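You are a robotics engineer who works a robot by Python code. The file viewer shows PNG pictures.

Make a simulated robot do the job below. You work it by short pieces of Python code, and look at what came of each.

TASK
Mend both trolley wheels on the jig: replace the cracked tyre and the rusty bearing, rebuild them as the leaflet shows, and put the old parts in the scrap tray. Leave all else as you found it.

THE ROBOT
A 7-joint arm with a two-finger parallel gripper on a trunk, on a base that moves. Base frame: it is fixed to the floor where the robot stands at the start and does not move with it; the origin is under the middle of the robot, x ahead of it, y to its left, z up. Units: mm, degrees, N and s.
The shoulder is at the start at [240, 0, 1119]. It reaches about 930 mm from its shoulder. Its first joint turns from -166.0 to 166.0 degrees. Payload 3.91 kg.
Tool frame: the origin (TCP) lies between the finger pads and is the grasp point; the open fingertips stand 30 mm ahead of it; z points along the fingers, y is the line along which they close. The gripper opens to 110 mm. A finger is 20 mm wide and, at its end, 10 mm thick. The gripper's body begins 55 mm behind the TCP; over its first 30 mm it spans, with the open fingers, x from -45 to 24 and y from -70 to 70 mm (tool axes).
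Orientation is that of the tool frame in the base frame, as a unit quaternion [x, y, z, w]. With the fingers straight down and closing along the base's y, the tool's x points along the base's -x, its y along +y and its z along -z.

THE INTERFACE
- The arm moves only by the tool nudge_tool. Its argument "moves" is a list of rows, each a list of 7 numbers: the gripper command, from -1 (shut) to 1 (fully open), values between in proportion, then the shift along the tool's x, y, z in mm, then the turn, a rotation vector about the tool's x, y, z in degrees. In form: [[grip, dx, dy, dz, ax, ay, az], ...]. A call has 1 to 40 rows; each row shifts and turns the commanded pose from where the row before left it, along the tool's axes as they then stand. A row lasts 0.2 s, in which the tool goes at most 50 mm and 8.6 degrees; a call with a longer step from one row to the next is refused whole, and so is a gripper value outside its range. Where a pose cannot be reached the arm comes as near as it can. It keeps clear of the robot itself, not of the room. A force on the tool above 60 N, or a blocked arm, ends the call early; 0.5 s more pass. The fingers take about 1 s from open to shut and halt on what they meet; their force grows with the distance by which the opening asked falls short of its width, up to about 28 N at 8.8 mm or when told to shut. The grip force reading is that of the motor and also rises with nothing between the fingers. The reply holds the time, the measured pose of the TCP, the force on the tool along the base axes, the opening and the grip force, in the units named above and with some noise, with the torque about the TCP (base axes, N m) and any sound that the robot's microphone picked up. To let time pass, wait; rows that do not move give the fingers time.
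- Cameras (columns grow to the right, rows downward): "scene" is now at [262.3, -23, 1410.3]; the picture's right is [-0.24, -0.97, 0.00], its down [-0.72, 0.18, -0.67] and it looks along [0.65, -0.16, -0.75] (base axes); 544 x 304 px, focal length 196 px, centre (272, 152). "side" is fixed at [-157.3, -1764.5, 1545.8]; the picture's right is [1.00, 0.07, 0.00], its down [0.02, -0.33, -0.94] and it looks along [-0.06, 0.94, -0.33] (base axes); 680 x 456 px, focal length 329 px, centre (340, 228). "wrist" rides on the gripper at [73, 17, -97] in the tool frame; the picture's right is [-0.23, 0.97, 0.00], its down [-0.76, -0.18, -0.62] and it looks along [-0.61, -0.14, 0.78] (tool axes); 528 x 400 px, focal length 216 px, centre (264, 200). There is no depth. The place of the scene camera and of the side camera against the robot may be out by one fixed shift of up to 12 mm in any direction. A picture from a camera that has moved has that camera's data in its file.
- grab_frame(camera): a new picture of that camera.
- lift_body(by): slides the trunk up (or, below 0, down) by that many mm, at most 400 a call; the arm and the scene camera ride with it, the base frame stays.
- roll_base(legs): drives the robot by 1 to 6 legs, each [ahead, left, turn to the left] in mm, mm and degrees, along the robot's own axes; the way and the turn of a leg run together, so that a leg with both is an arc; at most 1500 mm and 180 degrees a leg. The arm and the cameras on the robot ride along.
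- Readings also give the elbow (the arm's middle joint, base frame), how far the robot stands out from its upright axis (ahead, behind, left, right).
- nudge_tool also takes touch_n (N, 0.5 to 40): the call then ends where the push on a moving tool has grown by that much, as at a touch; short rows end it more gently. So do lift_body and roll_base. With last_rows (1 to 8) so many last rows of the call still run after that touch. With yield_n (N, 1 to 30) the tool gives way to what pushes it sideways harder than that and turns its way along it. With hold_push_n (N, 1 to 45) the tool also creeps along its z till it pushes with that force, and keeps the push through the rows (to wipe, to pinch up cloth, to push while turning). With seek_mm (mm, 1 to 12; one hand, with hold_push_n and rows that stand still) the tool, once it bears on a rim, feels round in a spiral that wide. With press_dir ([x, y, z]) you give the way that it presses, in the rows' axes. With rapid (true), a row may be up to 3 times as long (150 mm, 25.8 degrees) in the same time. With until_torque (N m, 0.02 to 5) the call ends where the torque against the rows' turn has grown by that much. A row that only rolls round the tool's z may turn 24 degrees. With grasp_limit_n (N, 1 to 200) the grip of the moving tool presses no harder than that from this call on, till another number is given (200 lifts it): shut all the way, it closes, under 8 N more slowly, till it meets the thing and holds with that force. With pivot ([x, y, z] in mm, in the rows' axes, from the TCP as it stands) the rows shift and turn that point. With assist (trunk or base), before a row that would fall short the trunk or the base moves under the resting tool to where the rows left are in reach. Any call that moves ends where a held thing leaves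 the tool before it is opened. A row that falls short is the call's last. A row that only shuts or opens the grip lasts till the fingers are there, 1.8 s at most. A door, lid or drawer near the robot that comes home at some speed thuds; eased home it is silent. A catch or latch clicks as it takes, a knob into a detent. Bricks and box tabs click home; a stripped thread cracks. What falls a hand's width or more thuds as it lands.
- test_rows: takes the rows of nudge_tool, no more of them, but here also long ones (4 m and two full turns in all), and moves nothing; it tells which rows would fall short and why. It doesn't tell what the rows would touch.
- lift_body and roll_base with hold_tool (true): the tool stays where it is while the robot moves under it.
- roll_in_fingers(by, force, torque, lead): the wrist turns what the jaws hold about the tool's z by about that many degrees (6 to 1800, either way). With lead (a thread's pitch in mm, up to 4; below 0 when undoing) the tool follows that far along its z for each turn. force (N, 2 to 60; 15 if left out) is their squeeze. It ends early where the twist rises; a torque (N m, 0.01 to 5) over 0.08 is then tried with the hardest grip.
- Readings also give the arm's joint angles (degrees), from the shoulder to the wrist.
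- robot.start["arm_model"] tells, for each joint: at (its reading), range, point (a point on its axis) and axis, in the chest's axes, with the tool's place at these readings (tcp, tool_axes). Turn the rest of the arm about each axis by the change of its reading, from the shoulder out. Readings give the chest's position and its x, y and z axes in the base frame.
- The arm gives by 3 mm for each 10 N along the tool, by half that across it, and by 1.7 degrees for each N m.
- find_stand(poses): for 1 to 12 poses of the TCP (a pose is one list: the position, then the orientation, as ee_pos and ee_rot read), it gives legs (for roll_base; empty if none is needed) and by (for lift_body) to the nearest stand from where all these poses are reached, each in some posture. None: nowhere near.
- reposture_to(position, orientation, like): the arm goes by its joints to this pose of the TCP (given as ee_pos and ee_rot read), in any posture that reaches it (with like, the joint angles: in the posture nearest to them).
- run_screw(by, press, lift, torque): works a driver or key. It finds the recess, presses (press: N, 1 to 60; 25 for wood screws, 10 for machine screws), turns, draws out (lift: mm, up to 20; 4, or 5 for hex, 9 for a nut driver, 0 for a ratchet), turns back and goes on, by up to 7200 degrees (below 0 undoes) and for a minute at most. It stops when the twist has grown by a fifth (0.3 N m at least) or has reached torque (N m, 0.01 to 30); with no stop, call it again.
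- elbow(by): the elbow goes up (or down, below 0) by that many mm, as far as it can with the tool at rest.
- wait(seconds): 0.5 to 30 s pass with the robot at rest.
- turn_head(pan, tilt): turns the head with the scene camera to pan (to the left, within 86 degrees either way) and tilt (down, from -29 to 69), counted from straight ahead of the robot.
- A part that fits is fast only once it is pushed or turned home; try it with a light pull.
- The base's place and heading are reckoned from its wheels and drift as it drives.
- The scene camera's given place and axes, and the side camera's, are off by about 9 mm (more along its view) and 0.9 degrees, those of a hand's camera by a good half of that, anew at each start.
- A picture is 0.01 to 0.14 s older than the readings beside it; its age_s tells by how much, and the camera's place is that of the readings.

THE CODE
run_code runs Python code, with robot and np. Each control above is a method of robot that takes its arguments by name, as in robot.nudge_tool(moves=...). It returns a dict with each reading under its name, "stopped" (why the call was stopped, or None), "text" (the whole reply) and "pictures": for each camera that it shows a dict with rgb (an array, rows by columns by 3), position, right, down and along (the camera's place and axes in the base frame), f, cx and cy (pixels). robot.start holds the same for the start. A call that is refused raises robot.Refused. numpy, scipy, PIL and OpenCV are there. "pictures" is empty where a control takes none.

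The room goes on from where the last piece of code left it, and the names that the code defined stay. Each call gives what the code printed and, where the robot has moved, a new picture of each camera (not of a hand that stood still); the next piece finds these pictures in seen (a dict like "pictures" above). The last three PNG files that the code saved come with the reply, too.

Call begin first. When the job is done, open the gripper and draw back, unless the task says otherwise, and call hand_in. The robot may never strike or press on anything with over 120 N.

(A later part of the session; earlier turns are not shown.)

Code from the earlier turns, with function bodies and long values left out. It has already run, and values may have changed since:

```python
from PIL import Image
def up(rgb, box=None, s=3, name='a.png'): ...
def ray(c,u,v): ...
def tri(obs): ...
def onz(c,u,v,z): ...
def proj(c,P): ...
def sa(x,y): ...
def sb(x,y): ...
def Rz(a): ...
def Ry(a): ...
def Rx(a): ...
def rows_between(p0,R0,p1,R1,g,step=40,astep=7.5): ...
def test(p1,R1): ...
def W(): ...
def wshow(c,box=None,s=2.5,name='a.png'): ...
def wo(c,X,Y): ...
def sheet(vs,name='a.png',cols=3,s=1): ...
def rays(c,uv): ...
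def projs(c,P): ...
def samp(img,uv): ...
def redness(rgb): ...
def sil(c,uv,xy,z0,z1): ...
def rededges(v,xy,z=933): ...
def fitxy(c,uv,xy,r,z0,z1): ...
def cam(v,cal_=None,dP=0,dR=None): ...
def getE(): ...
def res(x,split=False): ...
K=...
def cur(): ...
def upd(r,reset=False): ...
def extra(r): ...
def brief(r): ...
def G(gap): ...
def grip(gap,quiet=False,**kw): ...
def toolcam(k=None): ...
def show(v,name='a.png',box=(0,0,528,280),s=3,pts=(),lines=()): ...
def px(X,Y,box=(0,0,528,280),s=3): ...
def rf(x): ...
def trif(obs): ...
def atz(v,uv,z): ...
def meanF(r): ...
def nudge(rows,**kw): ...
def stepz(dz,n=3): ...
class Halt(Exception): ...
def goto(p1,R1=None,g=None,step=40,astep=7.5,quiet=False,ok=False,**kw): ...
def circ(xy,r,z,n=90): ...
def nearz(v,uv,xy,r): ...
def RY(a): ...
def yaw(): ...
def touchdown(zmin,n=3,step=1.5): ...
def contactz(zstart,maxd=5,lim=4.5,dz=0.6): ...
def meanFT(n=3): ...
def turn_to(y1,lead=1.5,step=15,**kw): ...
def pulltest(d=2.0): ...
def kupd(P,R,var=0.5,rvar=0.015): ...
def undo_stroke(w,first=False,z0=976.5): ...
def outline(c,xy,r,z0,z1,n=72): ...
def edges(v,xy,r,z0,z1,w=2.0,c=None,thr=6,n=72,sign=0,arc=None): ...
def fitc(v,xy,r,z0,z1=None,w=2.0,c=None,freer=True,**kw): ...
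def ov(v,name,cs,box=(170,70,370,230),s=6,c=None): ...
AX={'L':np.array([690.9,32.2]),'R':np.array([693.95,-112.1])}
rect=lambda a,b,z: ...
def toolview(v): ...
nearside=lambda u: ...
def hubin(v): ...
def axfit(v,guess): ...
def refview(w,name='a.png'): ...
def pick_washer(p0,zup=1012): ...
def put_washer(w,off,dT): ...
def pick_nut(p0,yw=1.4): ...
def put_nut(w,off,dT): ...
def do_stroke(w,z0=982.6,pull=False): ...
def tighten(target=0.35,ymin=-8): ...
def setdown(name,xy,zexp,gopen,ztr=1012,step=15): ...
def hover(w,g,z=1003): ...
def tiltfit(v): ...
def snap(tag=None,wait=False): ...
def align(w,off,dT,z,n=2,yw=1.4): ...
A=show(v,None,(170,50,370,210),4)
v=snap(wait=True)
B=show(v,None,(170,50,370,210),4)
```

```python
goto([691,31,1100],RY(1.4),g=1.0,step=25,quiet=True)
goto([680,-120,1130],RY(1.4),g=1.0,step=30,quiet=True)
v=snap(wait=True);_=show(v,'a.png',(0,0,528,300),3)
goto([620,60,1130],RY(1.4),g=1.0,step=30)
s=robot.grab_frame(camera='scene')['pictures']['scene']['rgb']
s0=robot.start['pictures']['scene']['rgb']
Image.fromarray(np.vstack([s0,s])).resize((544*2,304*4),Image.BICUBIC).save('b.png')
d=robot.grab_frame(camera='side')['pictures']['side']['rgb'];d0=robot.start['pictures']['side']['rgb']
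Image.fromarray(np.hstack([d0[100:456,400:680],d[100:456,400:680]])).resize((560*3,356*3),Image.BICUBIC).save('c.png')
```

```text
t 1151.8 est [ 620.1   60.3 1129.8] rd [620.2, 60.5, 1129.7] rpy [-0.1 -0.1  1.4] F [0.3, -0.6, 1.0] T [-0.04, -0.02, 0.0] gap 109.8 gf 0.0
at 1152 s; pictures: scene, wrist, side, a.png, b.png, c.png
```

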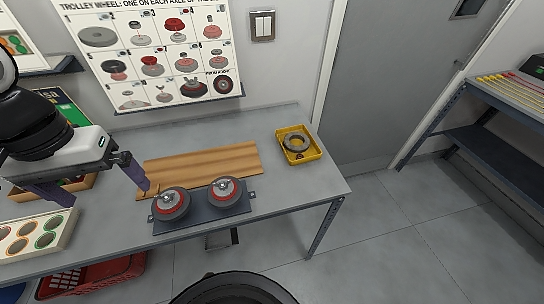

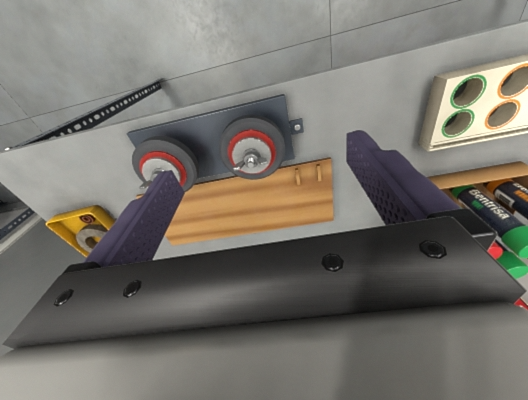

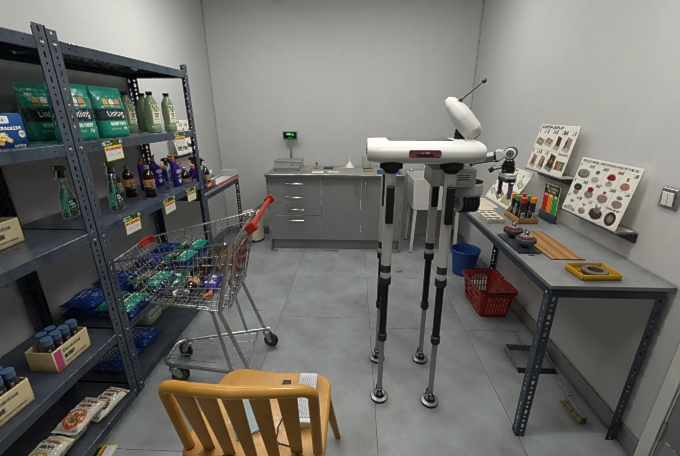

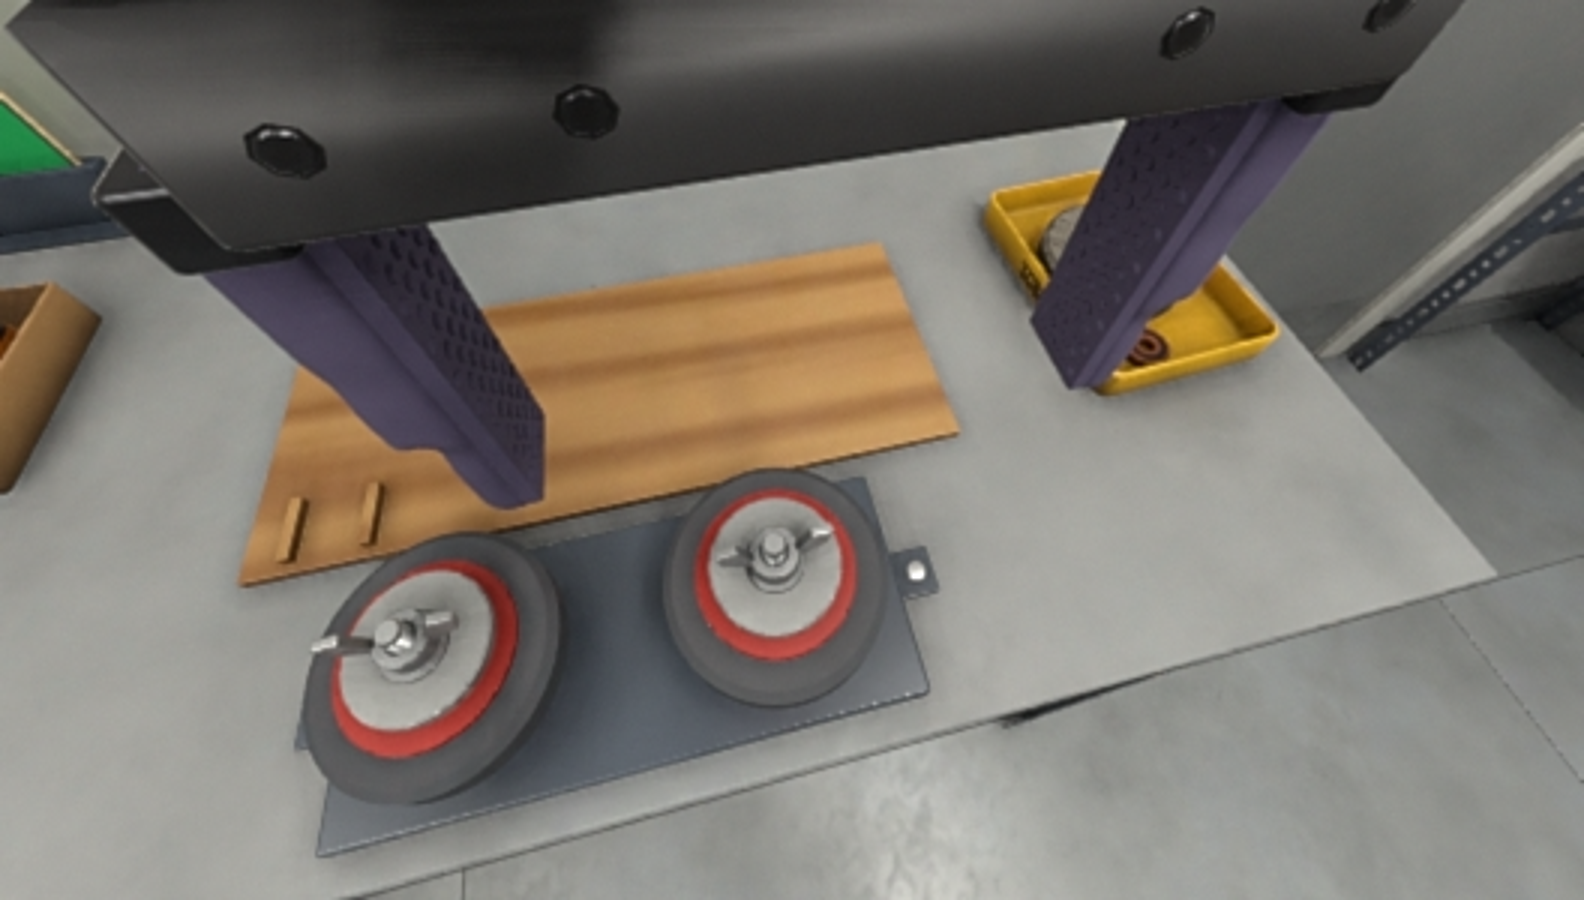

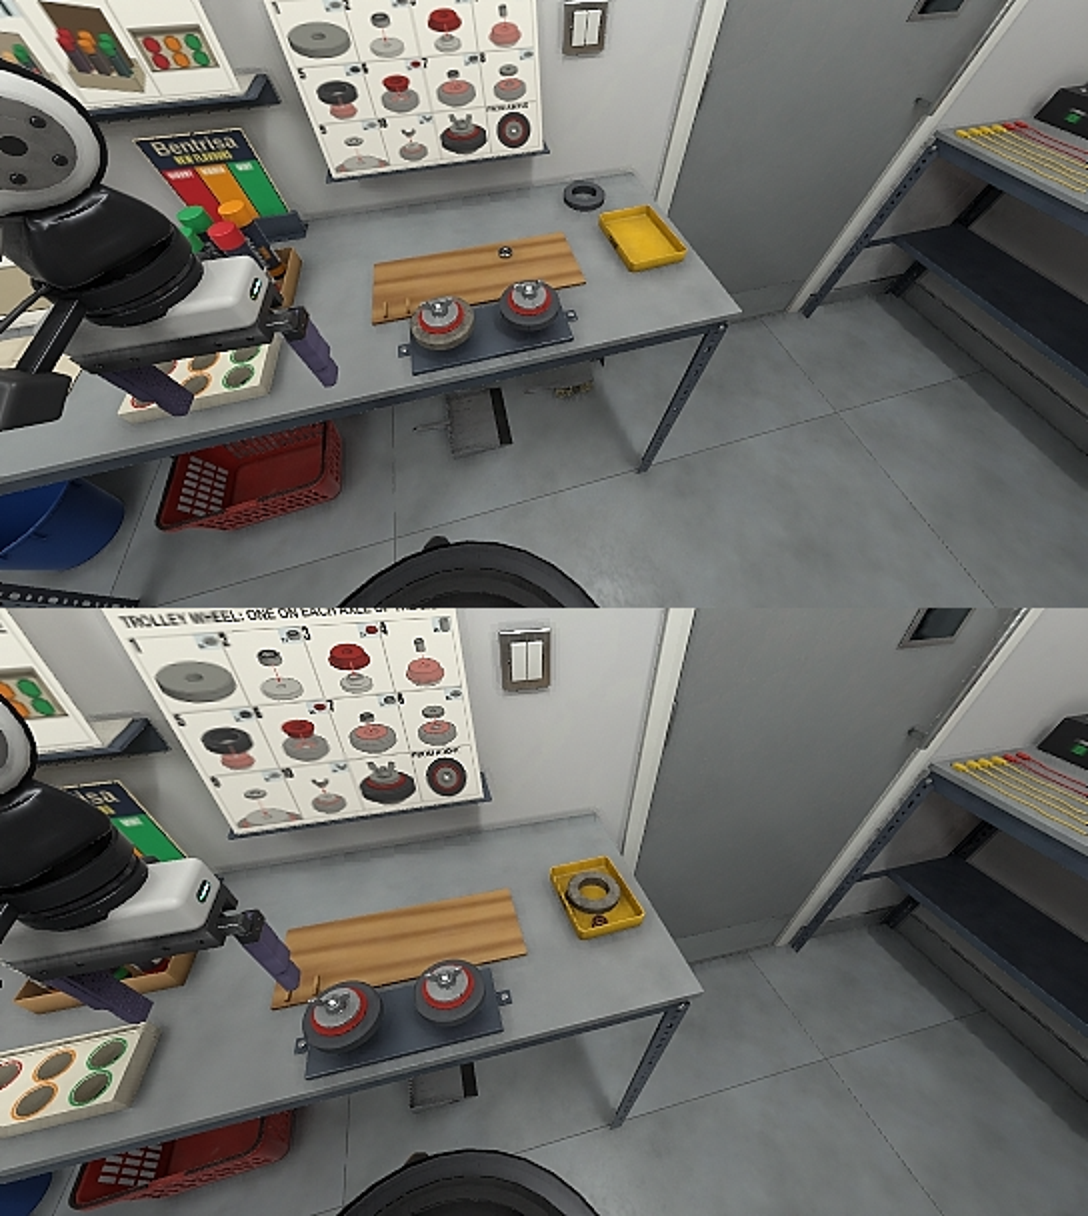

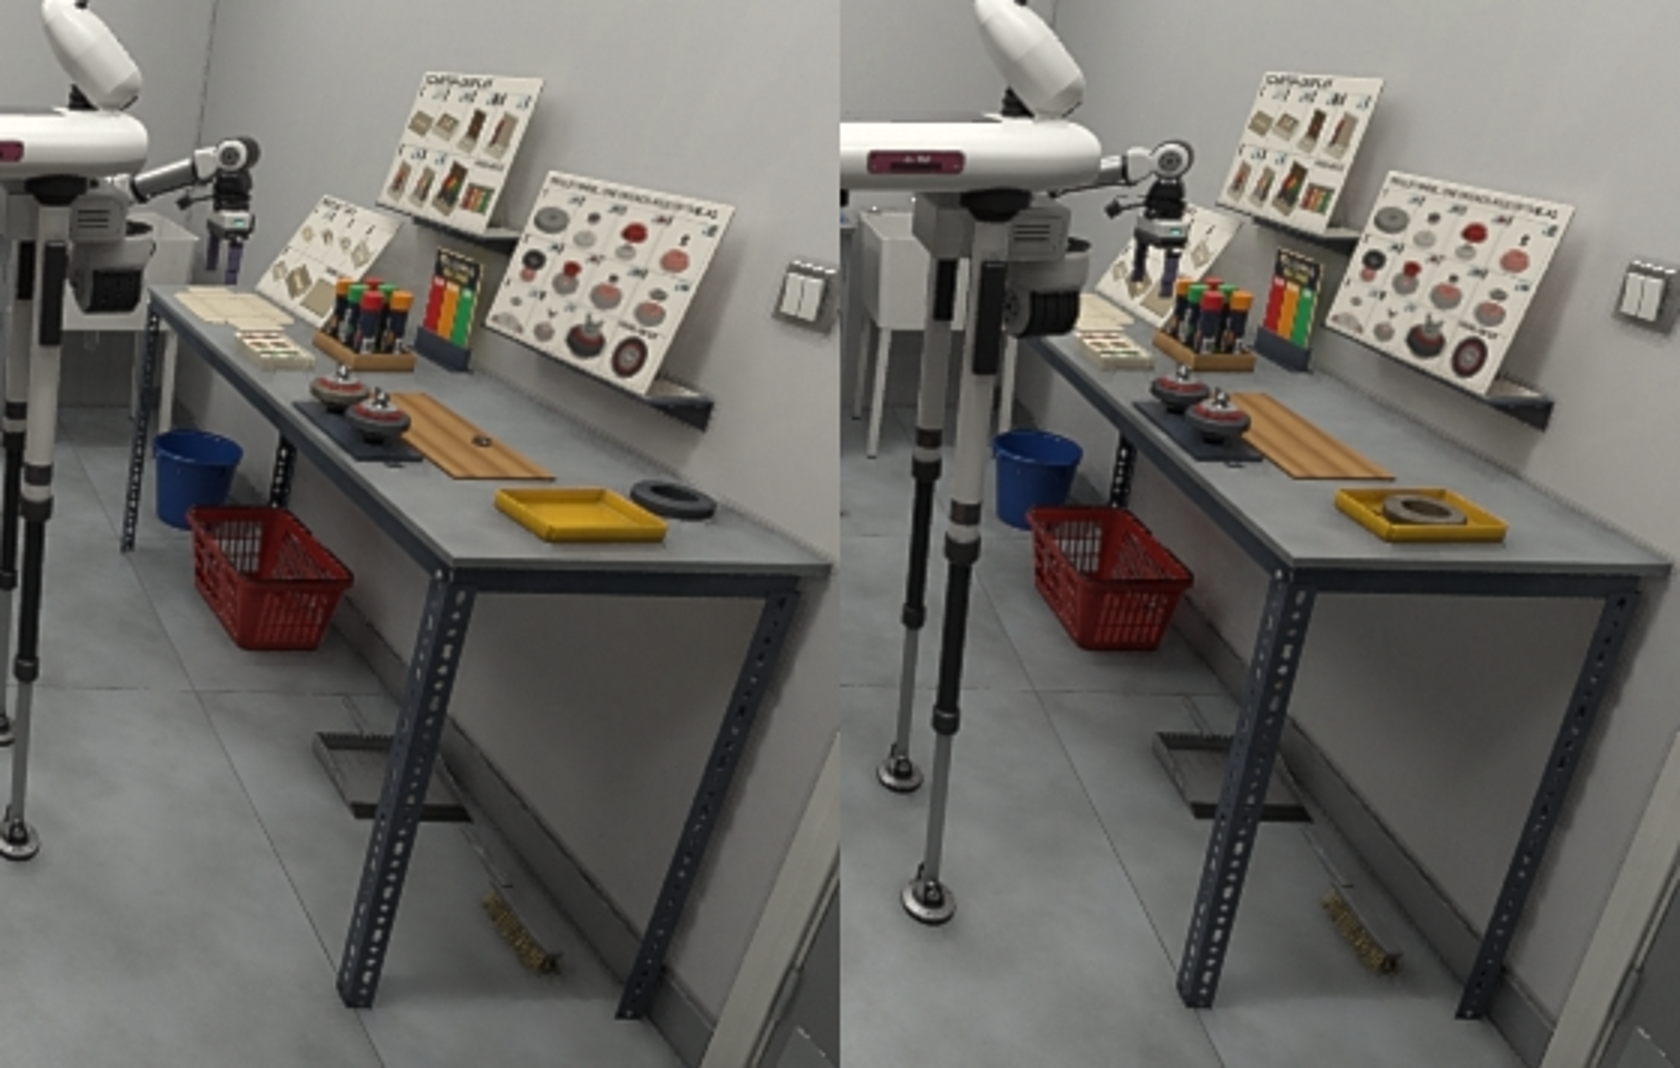

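Request:
hand_in()

```text
Handed in.
```

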